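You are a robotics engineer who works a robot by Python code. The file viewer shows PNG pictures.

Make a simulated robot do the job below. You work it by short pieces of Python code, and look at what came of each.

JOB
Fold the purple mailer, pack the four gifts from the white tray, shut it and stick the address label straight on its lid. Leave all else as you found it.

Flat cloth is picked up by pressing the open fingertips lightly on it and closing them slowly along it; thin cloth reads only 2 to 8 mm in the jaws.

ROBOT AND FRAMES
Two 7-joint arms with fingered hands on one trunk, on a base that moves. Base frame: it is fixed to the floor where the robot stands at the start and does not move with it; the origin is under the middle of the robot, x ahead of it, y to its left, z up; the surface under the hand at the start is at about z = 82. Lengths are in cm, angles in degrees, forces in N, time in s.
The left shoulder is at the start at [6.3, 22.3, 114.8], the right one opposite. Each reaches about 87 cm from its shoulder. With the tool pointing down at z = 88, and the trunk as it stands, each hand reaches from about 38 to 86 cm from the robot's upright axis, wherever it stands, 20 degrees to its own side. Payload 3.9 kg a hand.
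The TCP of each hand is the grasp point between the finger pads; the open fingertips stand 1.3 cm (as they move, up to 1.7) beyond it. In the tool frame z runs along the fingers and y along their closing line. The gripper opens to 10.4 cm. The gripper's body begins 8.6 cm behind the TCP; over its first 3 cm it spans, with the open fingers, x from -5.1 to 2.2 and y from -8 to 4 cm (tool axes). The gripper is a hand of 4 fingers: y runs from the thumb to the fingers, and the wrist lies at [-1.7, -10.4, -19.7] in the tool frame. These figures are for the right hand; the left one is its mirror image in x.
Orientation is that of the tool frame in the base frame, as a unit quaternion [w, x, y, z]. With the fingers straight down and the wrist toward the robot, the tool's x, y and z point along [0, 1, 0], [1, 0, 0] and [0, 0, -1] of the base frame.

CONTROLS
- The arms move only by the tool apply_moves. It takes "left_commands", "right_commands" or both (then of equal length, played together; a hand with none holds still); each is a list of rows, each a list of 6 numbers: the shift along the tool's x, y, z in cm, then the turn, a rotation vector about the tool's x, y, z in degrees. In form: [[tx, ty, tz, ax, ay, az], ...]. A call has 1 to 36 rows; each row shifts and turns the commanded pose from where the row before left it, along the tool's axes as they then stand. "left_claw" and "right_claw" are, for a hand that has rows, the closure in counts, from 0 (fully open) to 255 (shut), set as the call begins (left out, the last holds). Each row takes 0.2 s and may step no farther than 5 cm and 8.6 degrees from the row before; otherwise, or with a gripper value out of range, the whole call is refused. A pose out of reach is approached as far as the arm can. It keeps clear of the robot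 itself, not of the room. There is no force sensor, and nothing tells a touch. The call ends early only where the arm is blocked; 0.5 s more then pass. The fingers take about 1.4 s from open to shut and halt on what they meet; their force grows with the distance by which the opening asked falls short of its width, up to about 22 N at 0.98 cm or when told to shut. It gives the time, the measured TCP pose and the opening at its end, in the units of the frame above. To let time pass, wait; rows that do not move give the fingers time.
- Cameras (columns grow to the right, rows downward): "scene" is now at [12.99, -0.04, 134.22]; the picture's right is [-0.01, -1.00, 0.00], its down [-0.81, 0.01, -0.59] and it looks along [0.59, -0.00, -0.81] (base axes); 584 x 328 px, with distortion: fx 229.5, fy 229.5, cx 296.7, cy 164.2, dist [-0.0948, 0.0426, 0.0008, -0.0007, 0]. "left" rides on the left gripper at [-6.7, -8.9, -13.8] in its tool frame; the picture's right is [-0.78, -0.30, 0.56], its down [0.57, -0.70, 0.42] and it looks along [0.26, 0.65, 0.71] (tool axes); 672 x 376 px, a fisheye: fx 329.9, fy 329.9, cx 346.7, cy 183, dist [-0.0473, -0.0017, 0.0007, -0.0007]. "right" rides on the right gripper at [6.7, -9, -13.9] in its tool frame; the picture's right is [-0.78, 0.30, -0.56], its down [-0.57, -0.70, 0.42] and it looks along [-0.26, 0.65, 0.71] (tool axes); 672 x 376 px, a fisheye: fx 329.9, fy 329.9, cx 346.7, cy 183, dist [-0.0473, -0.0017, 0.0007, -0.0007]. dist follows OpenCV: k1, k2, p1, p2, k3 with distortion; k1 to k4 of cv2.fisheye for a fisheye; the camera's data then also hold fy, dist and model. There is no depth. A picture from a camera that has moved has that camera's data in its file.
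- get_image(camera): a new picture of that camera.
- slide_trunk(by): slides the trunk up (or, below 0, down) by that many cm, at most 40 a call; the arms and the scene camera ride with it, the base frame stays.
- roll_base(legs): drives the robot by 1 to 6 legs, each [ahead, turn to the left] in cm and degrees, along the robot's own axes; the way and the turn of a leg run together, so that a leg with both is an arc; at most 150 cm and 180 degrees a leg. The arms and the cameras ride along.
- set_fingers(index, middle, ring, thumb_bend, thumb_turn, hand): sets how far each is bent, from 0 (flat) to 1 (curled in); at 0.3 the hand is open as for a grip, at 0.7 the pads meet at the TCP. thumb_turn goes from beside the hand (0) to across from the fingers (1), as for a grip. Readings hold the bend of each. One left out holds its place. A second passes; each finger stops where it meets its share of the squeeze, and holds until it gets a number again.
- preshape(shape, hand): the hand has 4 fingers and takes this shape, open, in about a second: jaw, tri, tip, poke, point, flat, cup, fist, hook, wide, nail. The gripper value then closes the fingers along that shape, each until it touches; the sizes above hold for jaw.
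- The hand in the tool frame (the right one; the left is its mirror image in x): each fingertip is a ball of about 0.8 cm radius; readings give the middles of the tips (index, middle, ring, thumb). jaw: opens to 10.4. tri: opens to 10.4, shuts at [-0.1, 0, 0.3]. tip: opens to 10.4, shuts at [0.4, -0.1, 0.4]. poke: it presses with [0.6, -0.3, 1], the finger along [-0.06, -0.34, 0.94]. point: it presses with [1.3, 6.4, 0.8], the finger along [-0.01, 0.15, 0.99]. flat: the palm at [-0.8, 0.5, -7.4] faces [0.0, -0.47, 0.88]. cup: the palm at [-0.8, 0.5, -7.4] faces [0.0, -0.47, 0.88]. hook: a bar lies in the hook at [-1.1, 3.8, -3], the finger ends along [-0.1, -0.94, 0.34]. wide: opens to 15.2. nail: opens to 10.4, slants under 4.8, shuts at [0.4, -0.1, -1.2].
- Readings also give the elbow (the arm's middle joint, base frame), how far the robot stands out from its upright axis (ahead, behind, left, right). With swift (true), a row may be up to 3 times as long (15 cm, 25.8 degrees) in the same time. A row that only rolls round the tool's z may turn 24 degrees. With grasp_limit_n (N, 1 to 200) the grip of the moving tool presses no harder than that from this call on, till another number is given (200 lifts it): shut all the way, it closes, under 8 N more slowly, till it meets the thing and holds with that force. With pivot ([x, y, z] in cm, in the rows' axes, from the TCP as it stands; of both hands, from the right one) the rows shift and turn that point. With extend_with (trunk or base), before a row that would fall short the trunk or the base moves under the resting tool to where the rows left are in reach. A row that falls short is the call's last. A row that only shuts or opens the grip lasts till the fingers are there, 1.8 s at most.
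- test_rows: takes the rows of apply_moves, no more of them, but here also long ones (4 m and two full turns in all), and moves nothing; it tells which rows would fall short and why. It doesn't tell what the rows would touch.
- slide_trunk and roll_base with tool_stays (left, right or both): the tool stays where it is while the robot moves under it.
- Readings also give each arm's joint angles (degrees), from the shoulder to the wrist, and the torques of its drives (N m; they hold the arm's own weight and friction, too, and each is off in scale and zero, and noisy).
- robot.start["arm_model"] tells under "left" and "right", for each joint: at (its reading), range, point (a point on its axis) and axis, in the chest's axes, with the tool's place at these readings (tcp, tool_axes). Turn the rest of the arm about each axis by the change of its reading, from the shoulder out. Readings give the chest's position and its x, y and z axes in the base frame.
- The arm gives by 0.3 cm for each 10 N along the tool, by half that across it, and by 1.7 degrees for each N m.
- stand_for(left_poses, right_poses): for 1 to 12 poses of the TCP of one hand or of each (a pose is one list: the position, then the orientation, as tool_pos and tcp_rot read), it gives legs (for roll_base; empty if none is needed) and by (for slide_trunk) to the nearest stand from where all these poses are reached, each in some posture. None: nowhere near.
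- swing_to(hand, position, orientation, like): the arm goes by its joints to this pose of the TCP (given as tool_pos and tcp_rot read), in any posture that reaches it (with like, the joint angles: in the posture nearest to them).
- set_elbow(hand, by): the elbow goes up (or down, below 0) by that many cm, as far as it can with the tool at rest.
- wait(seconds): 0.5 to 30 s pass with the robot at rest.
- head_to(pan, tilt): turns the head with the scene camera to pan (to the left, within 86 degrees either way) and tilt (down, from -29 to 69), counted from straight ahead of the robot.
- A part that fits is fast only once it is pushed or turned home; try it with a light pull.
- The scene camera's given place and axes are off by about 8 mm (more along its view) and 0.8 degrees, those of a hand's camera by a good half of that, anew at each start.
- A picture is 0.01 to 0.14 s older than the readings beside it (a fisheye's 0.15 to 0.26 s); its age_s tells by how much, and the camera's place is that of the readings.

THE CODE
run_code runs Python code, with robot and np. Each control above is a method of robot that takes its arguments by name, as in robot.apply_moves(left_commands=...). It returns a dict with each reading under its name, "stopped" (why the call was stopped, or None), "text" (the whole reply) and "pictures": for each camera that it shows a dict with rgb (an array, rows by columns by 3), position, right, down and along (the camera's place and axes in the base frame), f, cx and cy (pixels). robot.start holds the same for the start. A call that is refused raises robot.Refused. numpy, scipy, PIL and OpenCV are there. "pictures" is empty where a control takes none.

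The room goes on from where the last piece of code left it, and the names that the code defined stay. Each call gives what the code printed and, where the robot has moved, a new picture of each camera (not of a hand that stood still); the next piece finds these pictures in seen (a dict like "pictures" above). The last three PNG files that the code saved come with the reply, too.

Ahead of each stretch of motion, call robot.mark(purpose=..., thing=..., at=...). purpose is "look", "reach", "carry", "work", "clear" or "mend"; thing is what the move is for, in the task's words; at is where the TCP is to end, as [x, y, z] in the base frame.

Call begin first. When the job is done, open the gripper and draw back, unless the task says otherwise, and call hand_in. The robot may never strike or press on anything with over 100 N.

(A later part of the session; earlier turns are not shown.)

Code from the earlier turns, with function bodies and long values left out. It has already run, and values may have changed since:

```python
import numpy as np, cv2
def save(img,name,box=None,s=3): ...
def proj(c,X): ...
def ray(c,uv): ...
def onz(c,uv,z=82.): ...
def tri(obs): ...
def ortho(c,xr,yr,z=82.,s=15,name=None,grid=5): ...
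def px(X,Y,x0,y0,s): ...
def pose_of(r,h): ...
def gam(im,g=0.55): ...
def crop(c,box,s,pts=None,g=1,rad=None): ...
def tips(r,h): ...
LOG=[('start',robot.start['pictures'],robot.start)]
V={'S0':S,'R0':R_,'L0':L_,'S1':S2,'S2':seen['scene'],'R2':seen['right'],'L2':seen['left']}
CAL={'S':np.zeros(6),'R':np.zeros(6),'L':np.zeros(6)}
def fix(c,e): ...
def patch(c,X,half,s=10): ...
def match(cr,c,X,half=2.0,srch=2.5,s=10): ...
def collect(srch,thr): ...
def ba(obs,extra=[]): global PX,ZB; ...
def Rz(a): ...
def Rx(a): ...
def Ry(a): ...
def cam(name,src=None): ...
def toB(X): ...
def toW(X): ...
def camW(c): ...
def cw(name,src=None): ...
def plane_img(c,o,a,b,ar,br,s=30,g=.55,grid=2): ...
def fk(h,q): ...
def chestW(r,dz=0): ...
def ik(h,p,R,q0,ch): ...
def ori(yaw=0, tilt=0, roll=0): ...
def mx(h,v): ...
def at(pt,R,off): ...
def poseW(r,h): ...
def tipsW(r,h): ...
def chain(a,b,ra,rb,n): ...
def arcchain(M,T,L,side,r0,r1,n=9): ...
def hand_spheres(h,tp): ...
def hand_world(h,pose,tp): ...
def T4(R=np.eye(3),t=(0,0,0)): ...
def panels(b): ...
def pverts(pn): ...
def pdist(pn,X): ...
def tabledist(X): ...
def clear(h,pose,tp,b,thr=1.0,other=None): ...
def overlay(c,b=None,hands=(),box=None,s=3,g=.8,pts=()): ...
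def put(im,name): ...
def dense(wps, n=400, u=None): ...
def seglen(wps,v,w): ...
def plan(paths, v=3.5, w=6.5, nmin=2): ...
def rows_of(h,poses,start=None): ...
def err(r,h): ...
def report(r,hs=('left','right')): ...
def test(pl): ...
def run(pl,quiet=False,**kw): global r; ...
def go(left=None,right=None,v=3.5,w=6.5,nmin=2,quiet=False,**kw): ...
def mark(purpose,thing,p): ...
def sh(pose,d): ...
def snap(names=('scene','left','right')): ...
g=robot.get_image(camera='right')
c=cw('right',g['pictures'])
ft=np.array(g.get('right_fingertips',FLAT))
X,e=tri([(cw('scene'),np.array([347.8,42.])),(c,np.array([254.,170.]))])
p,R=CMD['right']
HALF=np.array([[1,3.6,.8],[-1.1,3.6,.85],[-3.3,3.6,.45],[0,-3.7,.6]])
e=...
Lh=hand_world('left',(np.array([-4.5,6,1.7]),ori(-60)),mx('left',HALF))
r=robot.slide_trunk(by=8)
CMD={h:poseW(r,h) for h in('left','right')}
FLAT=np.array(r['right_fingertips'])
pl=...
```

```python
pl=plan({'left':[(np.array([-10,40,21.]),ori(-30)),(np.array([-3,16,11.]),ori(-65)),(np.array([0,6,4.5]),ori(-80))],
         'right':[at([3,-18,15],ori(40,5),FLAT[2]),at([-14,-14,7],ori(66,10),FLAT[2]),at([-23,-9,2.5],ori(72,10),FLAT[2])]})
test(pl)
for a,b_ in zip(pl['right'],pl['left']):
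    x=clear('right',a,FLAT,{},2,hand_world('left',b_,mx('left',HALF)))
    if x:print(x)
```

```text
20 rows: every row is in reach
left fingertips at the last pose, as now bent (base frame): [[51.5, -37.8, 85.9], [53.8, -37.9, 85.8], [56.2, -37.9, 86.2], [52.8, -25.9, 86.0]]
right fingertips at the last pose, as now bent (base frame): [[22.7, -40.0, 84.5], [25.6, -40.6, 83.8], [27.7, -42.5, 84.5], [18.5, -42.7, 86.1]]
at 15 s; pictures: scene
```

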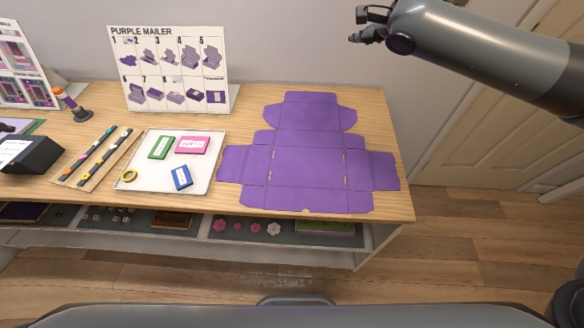

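```python
LOG.append(('trunk',dict(seen),r))
mark('reach','purple mailer',[0,6,4.5])
run(pl,left_claw=120)
print(r['left_fingertips'],r['right_fingertips'])
```

```text
left tcp [-0.01  5.69  4.88] err [-0.01 -0.31  0.38] [0.1 0.1 0.1] w 5.45 bend [0.49, 0.49, 0.48, 0.49, 1.0]
   tips [[-0.4, 2.05, 4.47], [1.64, 2.44, 4.4], [3.88, 2.68, 4.89], [-0.72, 9.19, 4.62]]
   q [35.1, 30.7, -40.4, 96.8, 67.5, -70.4, -35.2] tq [15.83, 4.78, 7.71, 5.66, -0.46, 0.52, 0.1] elb [-30.  36.  22.]
right tcp [-29.4  -16.6   -1.52] err [ 0.12 -0.15 -0.04] [-0.3  0.   0.2] w 0.0 bend [0.0, 0.0, 0.0, 0.7, 0.01]
   tips [[-28.21, -7.48, 2.46], [-25.32, -7.5, 1.8], [-22.9, -9.11, 2.42], [-31.8, -10.91, 4.16]]
   q [60.2, 96.8, -120.1, 143.1, 133.0, 5.6, -89.2] tq [5.91, 6.03, 4.58, 4.09, 0.18, -0.26, 0.22] elb [-37. -49.  46.]
[[-1.02, 3.51, 0.41], [1.06, 3.49, 0.47], [3.3, 3.64, -0.02], [-0.09, -3.57, 0.27]] [[1.65, 9.59, -2.4], [-1.1, 10.33, -1.6], [-3.9, 9.65, -2.34], [4.02, 5.57, -4.81]]
at 20 s; pictures: scene, right, left
```

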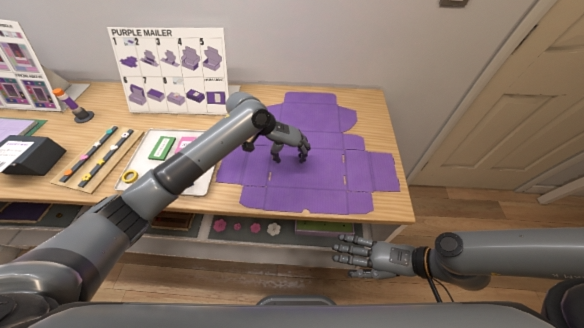

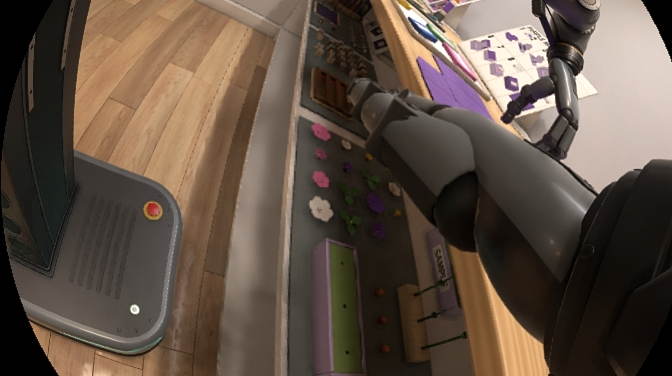

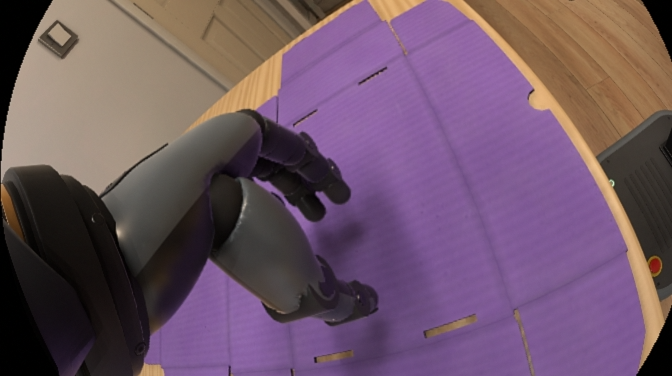

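```python
LOG.append(('hover',dict(seen),r))
V['S3']=LOG[-2][1]['scene'];V['R3']=LOG[-2][1]['right'];V['L3']=LOG[-2][1]['left'];V['S4']=seen['scene'];V['L4']=seen['left']
obs=collect(1.2,.9)
c=cam('scene');
ex=[]
rr=ba(obs)
for k in V: 
    m=[j for j,o in enumerate(obs) if o[1]==k];print(k,len(m),np.round(rr[m].mean(0),2),np.round(np.median(abs(rr[m]),0),2))
put(overlay(cw('left'),dict(z=ZB-81.7-.1),[],None,2,pts=list(tipsW(r,'left'))),'a.png')
put(overlay(cw('scene'),dict(z=ZB-81.7-.1),[],(200,80,470,310),5,pts=list(tipsW(r,'left'))+list(tipsW(r,'right'))),'b.png')
put(overlay(cw('right'),None,[],(400,0,640,200),5,pts=list(tipsW(r,'left'))),'c.png')
```

```text
180 med 0.32877300969789425 z 81.7291456103996 0.2065455770799043 {'S': array([ 0.42,  0.52, -0.63, -0.69, -0.02,  0.07]), 'R': array([ 0.21, -0.17, -0.45, -0.3 , -0.08, -0.01]), 'L': array([ 0.33,  0.26, -0.86, -0.  ,  0.54, -0.44])} [0.09 0.17 0.16 0.08 0.07 0.05 0.14 0.14 0.16 0.13 0.1  0.06 0.17 0.11
 0.17 0.11 0.14 0.08]
S0 24 [-0.11  0.11] [0.16 0.11]
R0 16 [0.03 0.05] [0.24 0.17]
L0 1 [-0. -0.] [0. 0.]
S1 17 [-0.1  -0.09] [0.15 0.12]
S2 23 [0.05 0.04] [0.2  0.06]
R2 12 [-0.7  -0.46] [0.75 0.46]
L2 15 [-0.43  0.34] [0.5  0.35]
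S3 24 [0.08 0.02] [0.17 0.06]
R3 14 [0.45 0.32] [0.46 0.52]
L3 16 [ 0.36 -0.27] [0.37 0.23]
S4 16 [ 0.11 -0.08] [0.11 0.06]
L4 2 [0.44 0.02] [0.73 0.21]
at 20 s; pictures: a.png, b.png, c.png
```

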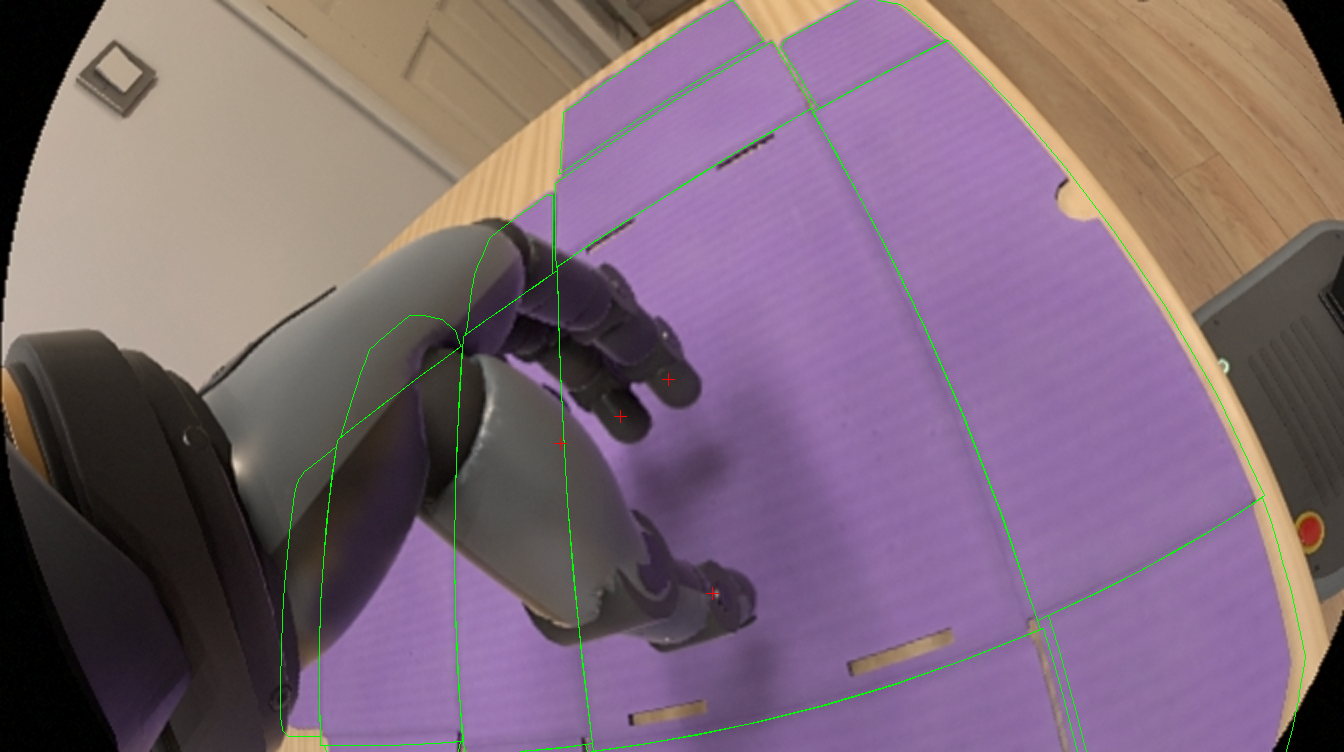

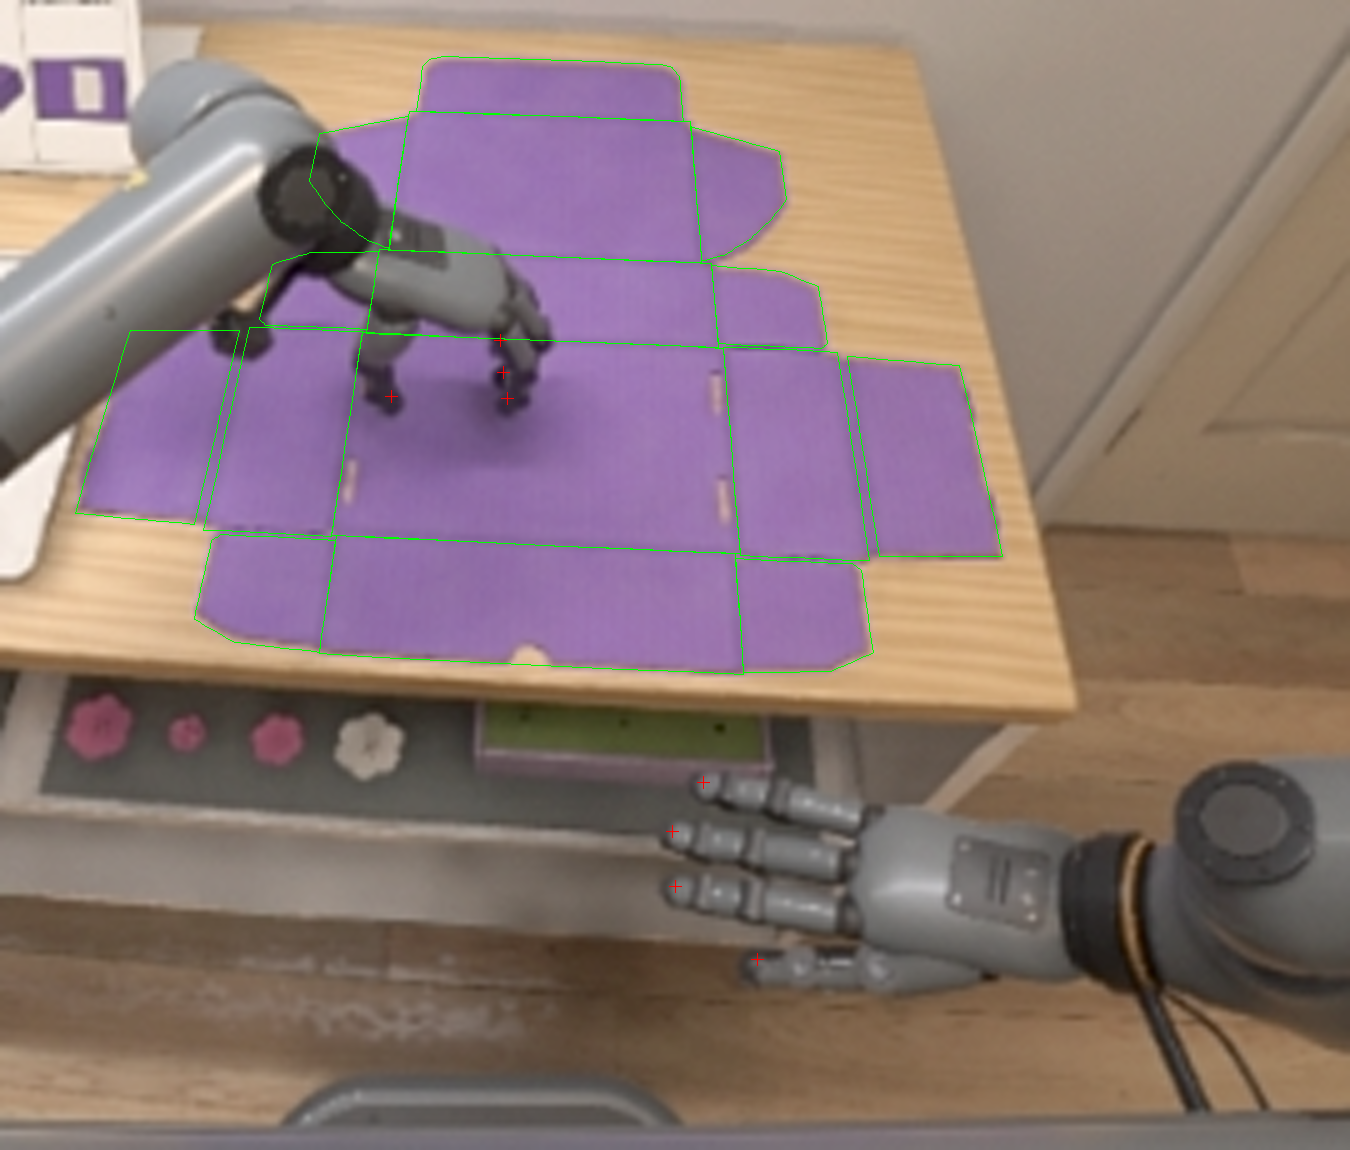

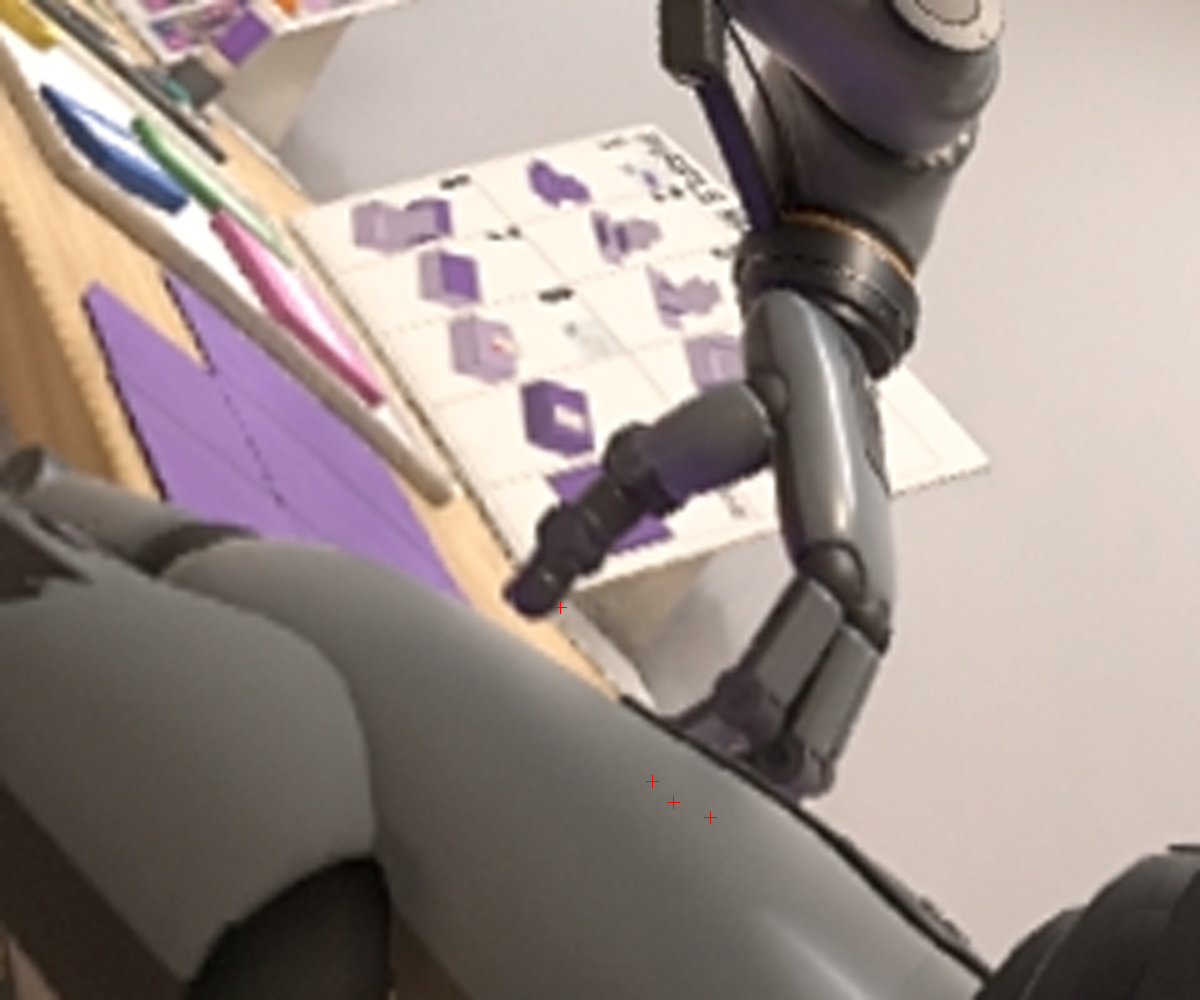

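```python
def force(h,r0,r1):
    q=r1[h+'_joint angles'];p,R,pts,ax=fk(h,q);cR=chestW(r1)[1]
    J=np.array([np.cross(ax[i],(p-pts[i])/100) for i in range(7)])
    d=np.array(r1[h+'_joint torques'])-np.array(r0[h+'_joint torques']);w=1/np.array([1,1,.7,.7,.2,.2,.2])
    return np.round(cR@np.linalg.lstsq(J*w[:,None],-d*w,rcond=None)[0],1)
mark('reach','purple mailer, base',[0,6,1.2])
ra=r
go(left=[sh(CMD['left'],[0,0,-3.2])],v=1.2);rb=r;print(force('left',ra,r))
for k in range(3):
    go(left=[sh(CMD['left'],[0,0,-.35])],nmin=1);f=force('left',rb,r);print(f,r['left_fingertips'])
    if f[2]>4 or err(r,'left')[0][2]>.6:break
```

```text
left tcp [-0.16  5.58  1.79] err [-0.16 -0.42  0.49] [-0.1 -0.5 -0.1] w 5.49 bend [0.49, 0.49, 0.48, 0.49, 0.99]
   tips [[-0.56, 1.94, 1.39], [1.48, 2.32, 1.34], [3.71, 2.56, 1.85], [-0.95, 9.14, 1.58]]
   q [33.8, 29.5, -41.9, 93.5, 66.5, -67.3, -38.3] tq [11.33, 5.29, 3.24, 2.43, -0.53, -0.13, -0.17] elb [-30.  35.  21.]
[-0.7  1.6 12.6]
left tcp [-0.16  5.56  1.78] err [-0.16 -0.44  0.83] [ 0.  -0.2 -0.1] w 5.55 bend [0.49, 0.49, 0.48, 0.48, 0.99]
   tips [[-0.56, 1.93, 1.37], [1.48, 2.3, 1.31], [3.72, 2.54, 1.81], [-0.95, 9.13, 1.59]]
   q [34.0, 29.3, -42.0, 93.1, 66.6, -67.3, -38.4] tq [9.72, 4.76, 2.27, 0.33, -0.92, 0.16, -0.34] elb [-30.  35.  21.]
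[-3.6  1.9  6.8] [[-1.02, 3.51, 0.41], [1.06, 3.49, 0.47], [3.3, 3.64, -0.02], [-0.17, -3.65, 0.19]]
at 22 s; pictures: scene, left
```

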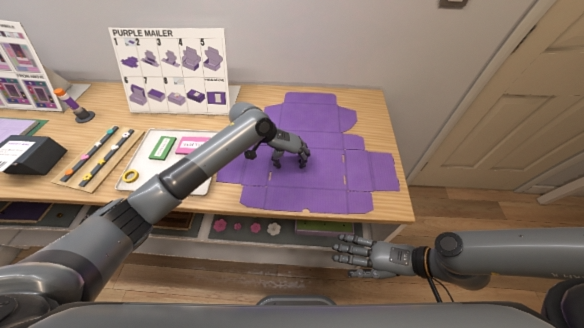

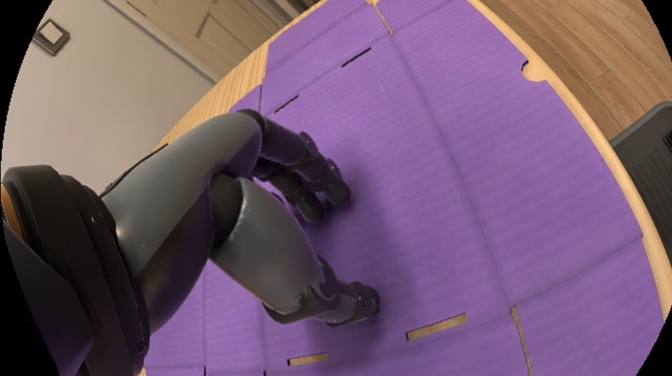

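```python
LOG.append(('touch',dict(seen),r))
mark('work','purple mailer',[-5,6,1.6])
go(left=[sh(CMD['left'],[-.8,0,.15]),sh(CMD['left'],[-5,0,.15])],v=1.0)
```

```text
left tcp [-4.84  5.75  1.86] err [ 0.16 -0.25  0.76] [-0.3 -1.1 -0.3] w 5.4 bend [0.49, 0.49, 0.48, 0.5, 0.99]
   tips [[-5.24, 2.12, 1.46], [-3.19, 2.49, 1.44], [-0.97, 2.72, 1.97], [-5.53, 9.39, 1.64]]
   q [26.9, 33.5, -42.4, 105.2, 62.6, -66.9, -33.8] tq [5.13, 5.09, 0.6, 2.05, 0.64, -1.35, 0.15] elb [-34.  37.  20.]
at 24 s; pictures: scene, left
```

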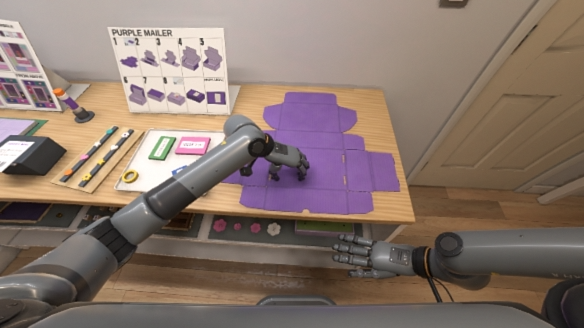

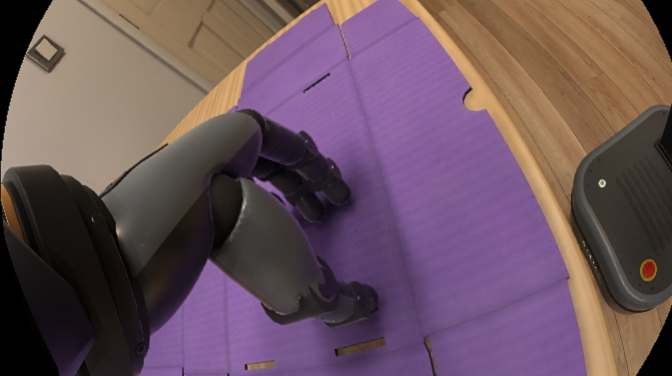

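```python
LOG.append(('slid',dict(seen),r))
def wristmom(h,r0,r1):
    # moment about the wrist centre from the three wrist drives, same hand orientation assumed
    o=[]
    for x in(r0,r1):
        p,R,pts,ax=fk(h,x[h+'_joint angles']);cR=chestW(x)[1]
        o.append(np.linalg.solve((ax@cR.T)[4:],np.array(x[h+'_joint torques'])[4:]))
    return -(o[1]-o[0]),cR@(p-pts[5])
for nm,x in(('t1',rb),('t2',LOG[-2][2]),('slid',r)):
    M,d=wristmom('left',ra,x);print(nm,np.round(M,2),np.round(d,1),force('left',ra,x))
put(crop(cam('left'),(260,110,440,350),5,tips(r,'left'),.5,.8),'a.png')
put(overlay(cw('scene'),dict(z=.0),[],(200,80,470,310),5,pts=list(tipsW(r,'left'))),'b.png')
g=robot.get_image(camera='right')
put(overlay(cw('right',g['pictures']),None,[],(440,20,640,200),6,g=.6,pts=list(tipsW(r,'left'))),'c.png')
```

```text
t1 [-0.5  -0.26  0.46] [  0.3 -10.6 -19.6] [-0.7  1.6 12.6]
t2 [-0.57  0.2   0.32] [  0.3 -10.6 -19.6] [-4.3  3.4 19.3]
slid [-0.61 -1.76  1.16] [  0.4 -10.7 -19.6] [ 5.5  2.3 17.5]
at 24 s; pictures: a.png, b.png, c.png
```

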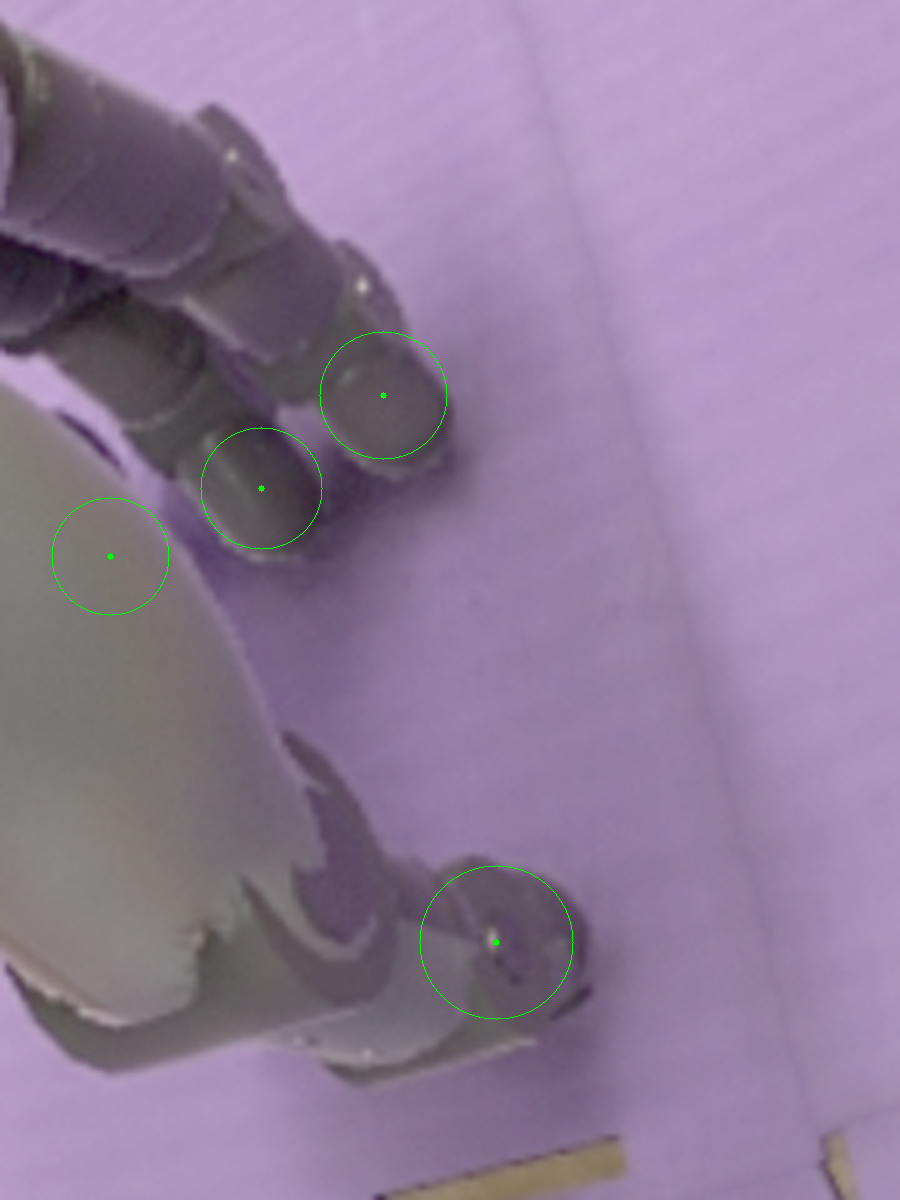

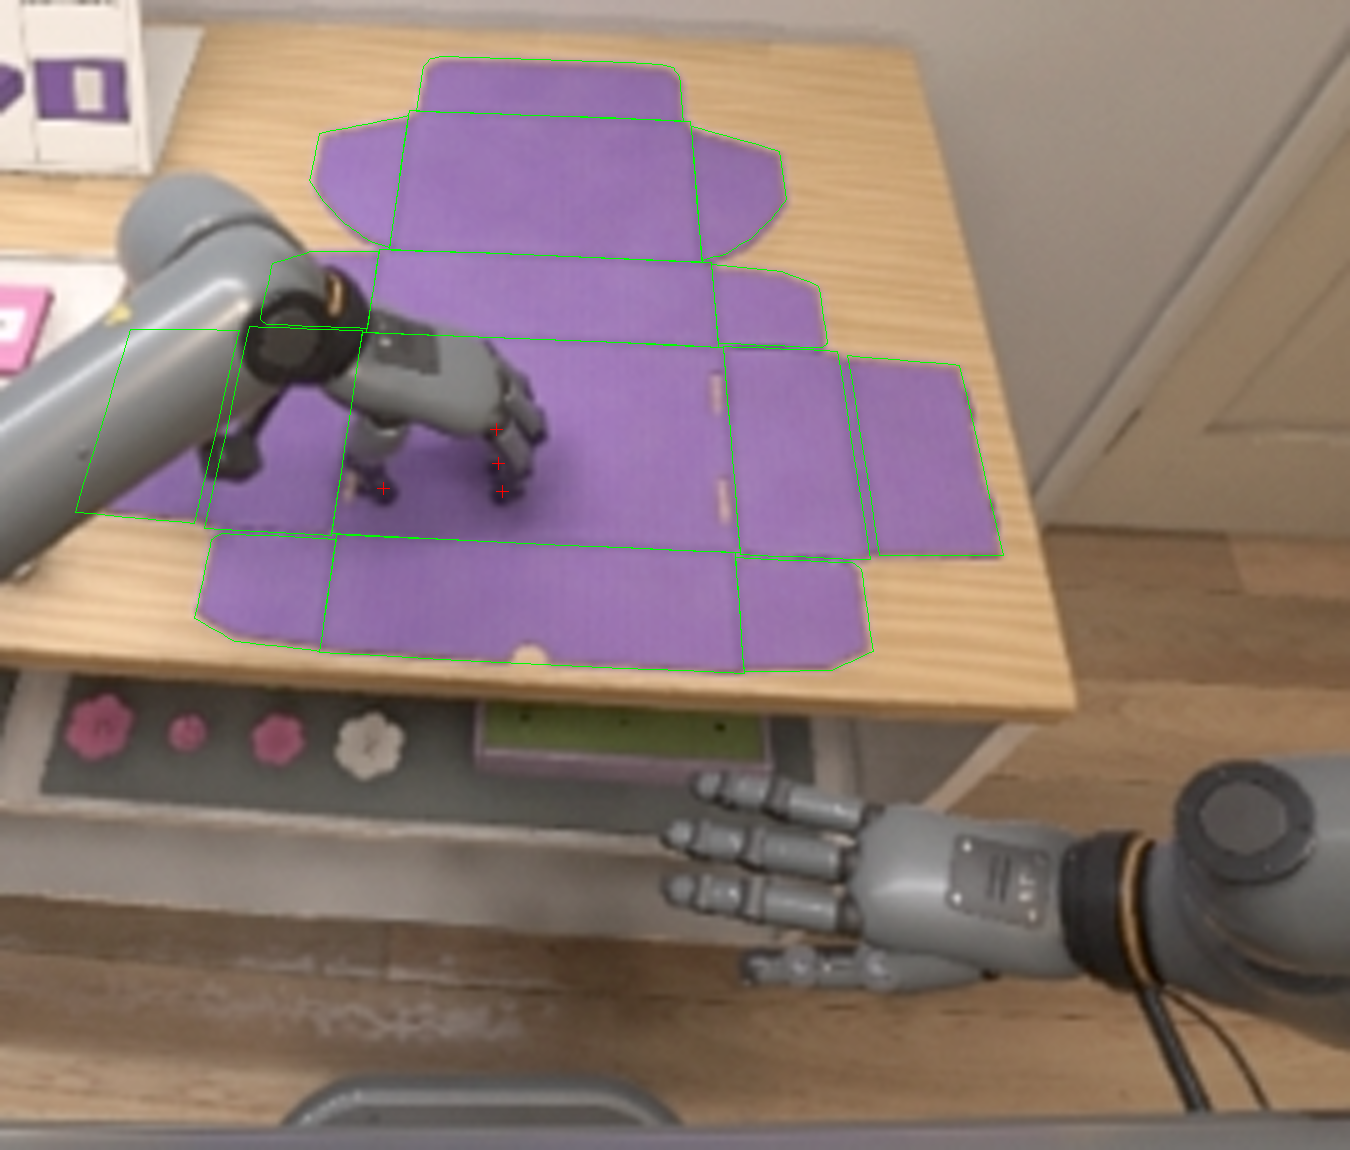

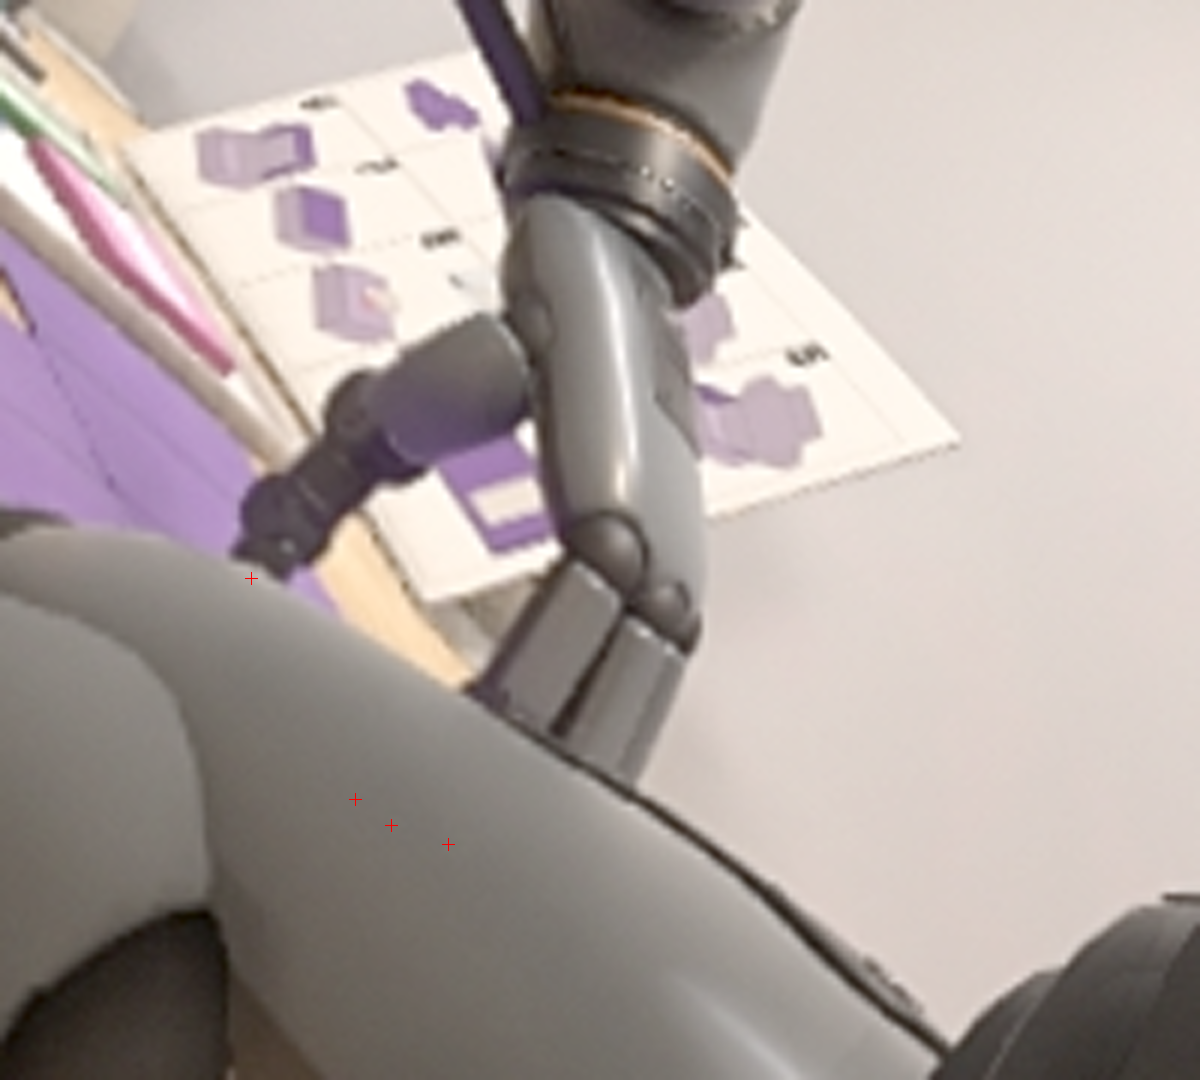

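```python
A=fix(LOG[-3][1]['scene'],CAL['S']);B=fix(LOG[-1][1]['scene'],CAL['S'])
def shift2(a,b,box):
    x0,y0,x1,y1=box;w=np.eye(2,3,dtype=np.float32)
    cc,w=cv2.findTransformECC(a['rgb'][y0:y1,x0:x1,1].astype(np.float32),b['rgb'][y0:y1,x0:x1,1].astype(np.float32),w,cv2.MOTION_TRANSLATION,(3,100,1e-6),None,3)
    return np.round(w[:,2],3),round(cc,4)
for nm,bx in[('rightflap',(376,145,404,196)),('dust',(335,98,362,150)),('tuck',(278,90,340,104)),('front',(330,200,380,216)),('tablecorner',(400,205,425,230)),('card',(150,60,230,110)),('board',(50,130,110,190))]:
    print(nm,shift2(A,B,bx))
```

```text
rightflap (array([-0.101, -0.096], dtype=float32), 0.9934)
dust (array([-0.044,  0.037], dtype=float32), 0.9983)
tuck (array([0.027, 0.163], dtype=float32), 0.9886)
front (array([ 0.062, -0.238], dtype=float32), 0.9638)
tablecorner (array([-0.091, -0.162], dtype=float32), 0.9882)
card (array([0.183, 0.024], dtype=float32), 0.9857)
board (array([ 0.262, -0.114], dtype=float32), 0.9876)
at 24 s; pictures: none, as the robot has not moved
```

```python
mark('mend','purple mailer, base',[0,3,3.2])
go(left=[sh(CMD['left'],[.4,0,1.6]),(np.array([0,3.3,2.8]),ori(-84))],v=2.5,quiet=True)
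r=robot.preshape(shape='wide',hand='left')
report(r,['left']);print(r['left_fingertips'])
```

```text
left tcp [-0.27  3.1   2.51] err [-0.27 -0.2  -0.29] [0.1 0.  0.1] w 14.47 bend [0.15, 0.18, 0.16, 0.0, 0.96]
   tips [[-0.86, -5.17, 3.87], [1.7, -4.84, 3.57], [4.21, -4.35, 3.9], [-1.13, 11.24, 3.7]]
   q [36.9, 26.9, -43.5, 91.6, 67.7, -68.9, -39.5] tq [16.34, 3.69, 7.22, 5.65, -0.27, 0.47, 0.04] elb [-29.  33.  22.]
[[-1.47, 8.16, -1.38], [1.11, 8.1, -1.08], [3.66, 7.88, -1.41], [0.0, -8.19, -1.17]]
at 26 s; pictures: scene, left
```

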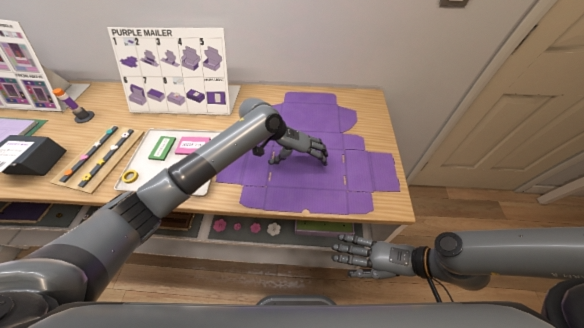

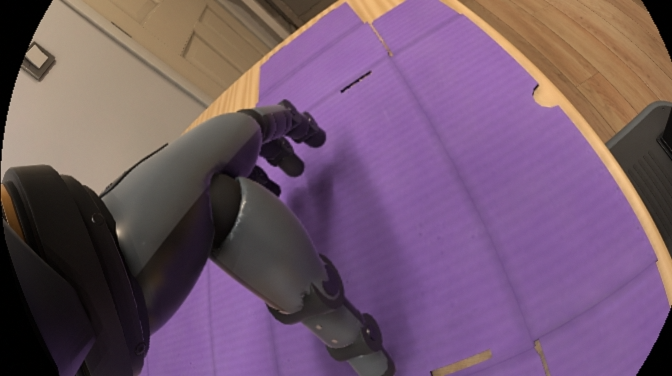

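```python
mark('mend','purple mailer, base',[0,3,-.2])
ra=r
go(left=[sh(CMD['left'],[0,0,-2.9])],v=1.2);rb=r;print(force('left',ra,r),r['left_fingertips'])
```

```text
left tcp [-0.11  3.18  0.05] err [-0.11 -0.12  0.15] [-0.2 -0.   0.1] w 15.19 bend [0.14, 0.15, 0.12, 0.0, 0.96]
   tips [[-0.7, -5.25, 1.56], [1.89, -4.99, 1.51], [4.41, -4.75, 1.77], [-1.01, 11.58, 1.35]]
   q [36.1, 25.5, -44.5, 87.8, 67.4, -66.3, -42.4] tq [14.93, 3.44, 5.56, 5.04, -0.31, 0.12, 0.09] elb [-29.  33.  21.]
[0.7 0.2 3.3] [[-1.48, 8.33, -1.48], [1.12, 8.34, -1.43], [3.65, 8.37, -1.69], [-0.01, -8.44, -1.33]]
at 27 s; pictures: scene, left
```

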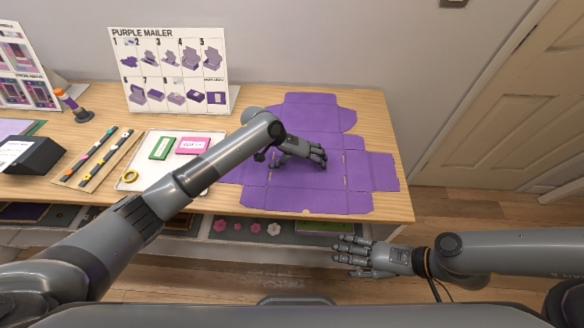

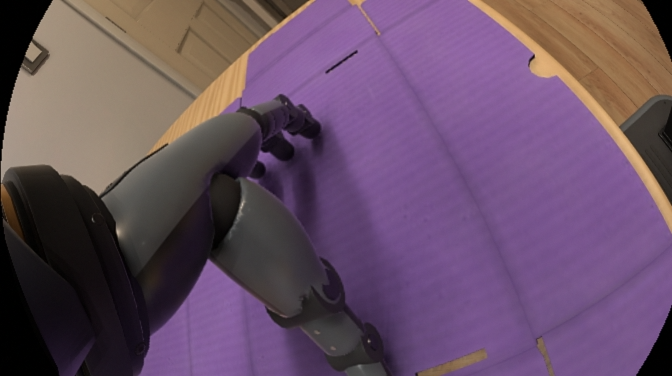

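```python
for k in range(2):
    go(left=[sh(CMD['left'],[0,0,-.5])],nmin=1);f=force('left',rb,r);print(f,r['left_fingertips'])
    if f[2]>3.5:break
rc=r
if f[2]>3.5:
    mark('work','purple mailer',[-5,3,-.4])
    go(left=[sh(CMD['left'],[-5,0,0])],v=1.0);print(wristmom('left',rb,r))
```

```text
left tcp [-0.13  3.19 -0.12] err [-0.13 -0.11  0.48] [-0.4 -0.5  0.1] w 15.19 bend [0.14, 0.15, 0.12, 0.0, 0.96]
   tips [[-0.73, -5.24, 1.41], [1.88, -5.11, 1.34], [4.37, -4.74, 1.66], [-1.03, 11.56, 1.34]]
   q [36.1, 25.4, -44.6, 87.4, 67.4, -65.9, -42.9] tq [11.66, 3.33, 3.16, 2.37, -0.23, -0.12, 0.0] elb [-29.  33.  21.]
[-0.7  1.9  8.8] [[-1.48, 8.33, -1.48], [1.13, 8.47, -1.39], [3.65, 8.37, -1.69], [0.0, -8.41, -1.52]]
left tcp [-4.93  3.26 -0.09] err [ 0.07 -0.04  0.51] [-0.5 -0.6  0.2] w 15.19 bend [0.14, 0.15, 0.13, 0.0, 0.96]
   tips [[-5.52, -5.17, 1.45], [-2.97, -5.0, 1.39], [-0.42, -4.66, 1.72], [-5.92, 11.53, 1.37]]
   q [28.9, 29.7, -45.5, 100.1, 63.0, -65.6, -37.3] tq [7.42, 4.57, 1.86, 3.02, 0.23, -1.03, 0.04] elb [-32.  36.  20.]
(array([-0.41616981, -0.94911114,  0.74683205]), array([ -0.32664348, -10.75864779, -19.55632748]))
at 30 s; pictures: scene, left
```

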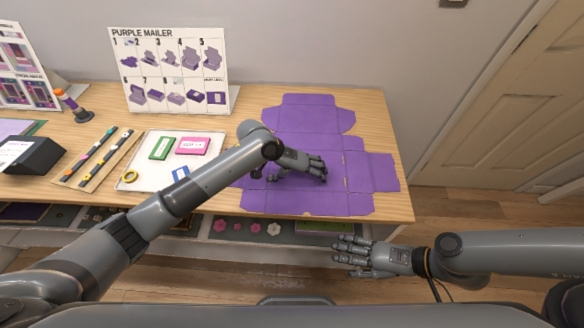

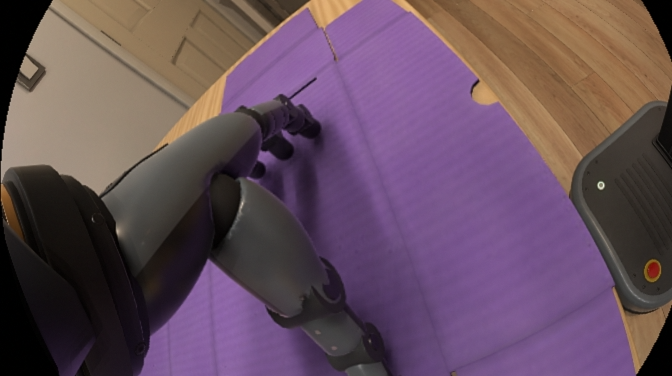

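```python
LOG.append(('slid2',dict(seen),r))
src2=r'''
from scipy.optimize import minimize
def purple(c):
    im=c['rgb'].astype(np.float32)+4
    a=(im[...,2]-im[...,1])/(im.sum(2))
    return np.clip((a-.02)/.08,0,1)
def sil(c,b,ss=3):
    H,W_=c['rgb'].shape[:2];m=np.zeros((H*ss,W_*ss),np.uint8)
    for k,pn in panels(b).items():
        v=pverts(pn);v=np.concatenate([np.linspace(v[i],v[(i+1)%len(v)],6) for i in range(len(v))])
        u=(proj(c,v)+.5)*ss-.5
        cv2.fillPoly(m,[np.round(u*16).astype(np.int32)],255,cv2.LINE_8,4)
    return cv2.resize(cv2.morphologyEx(m,cv2.MORPH_CLOSE,np.ones((3,3))),(W_,H),interpolation=cv2.INTER_AREA).astype(np.float32)/255
def robomask(c):
    im=c['rgb'].astype(np.float32);mxv=im.max(2);sat=(mxv-im.min(2))/(mxv+1)
    m=((sat<.2)|(mxv<60)).astype(np.uint8)
    return 1-cv2.dilate(cv2.morphologyEx(m,cv2.MORPH_OPEN,np.ones((3,3))),np.ones((3,3)))
def fitbox(cams,b,keys,usemask=True):
    Pm=[cv2.GaussianBlur(purple(c),(0,0),1) for c in cams];Mk=[robomask(c) if usemask else 1 for c in cams]
    sc=np.array([.5 if k in('x','y','z') else (1 if k=='yaw' else 4) for k in keys]);x0=np.array([b.get(k,0.) for k in keys])
    def f(x):
        bb=dict(b);bb.update(zip(keys,x0+x*sc))
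        return sum((((cv2.GaussianBlur(sil(c,bb),(0,0),1)-p)**2)*m).sum() for c,p,m in zip(cams,Pm,Mk))
    s=minimize(f,np.zeros(len(keys)),method='Powell',options=dict(xtol=.05,ftol=1e-4,maxfev=600))
    bb=dict(b);bb.update({k:round(float(v),2) for k,v in zip(keys,x0+s.x*sc)});return bb
'''
exec(src2);open('lib2.py','w').write(src2)
b0=fitbox([cw('scene',LOG[-2][1])],{},['x','y','yaw']);print(b0)
BX=fitbox([cw('scene')],dict(x=-1,yaw=1),['x','y','yaw']);print(BX)
put(overlay(cw('scene'),BX,[],(200,80,470,310),5,pts=list(tipsW(r,'left'))),'b.png')
put(crop(cam('left'),(220,80,420,376),4,tips(r,'left'),.5,.8),'a.png')
g=robot.get_image(camera='right')
put(overlay(cw('right',g['pictures']),None,[],(440,20,640,200),6,g=.6,pts=list(tipsW(r,'left'))),'c.png')
```

```text
{'x': 0.18, 'y': 0.15, 'yaw': -0.58}
{'x': -0.56, 'yaw': 0.52, 'y': 0.22}
at 30 s; pictures: b.png, a.png, c.png
```

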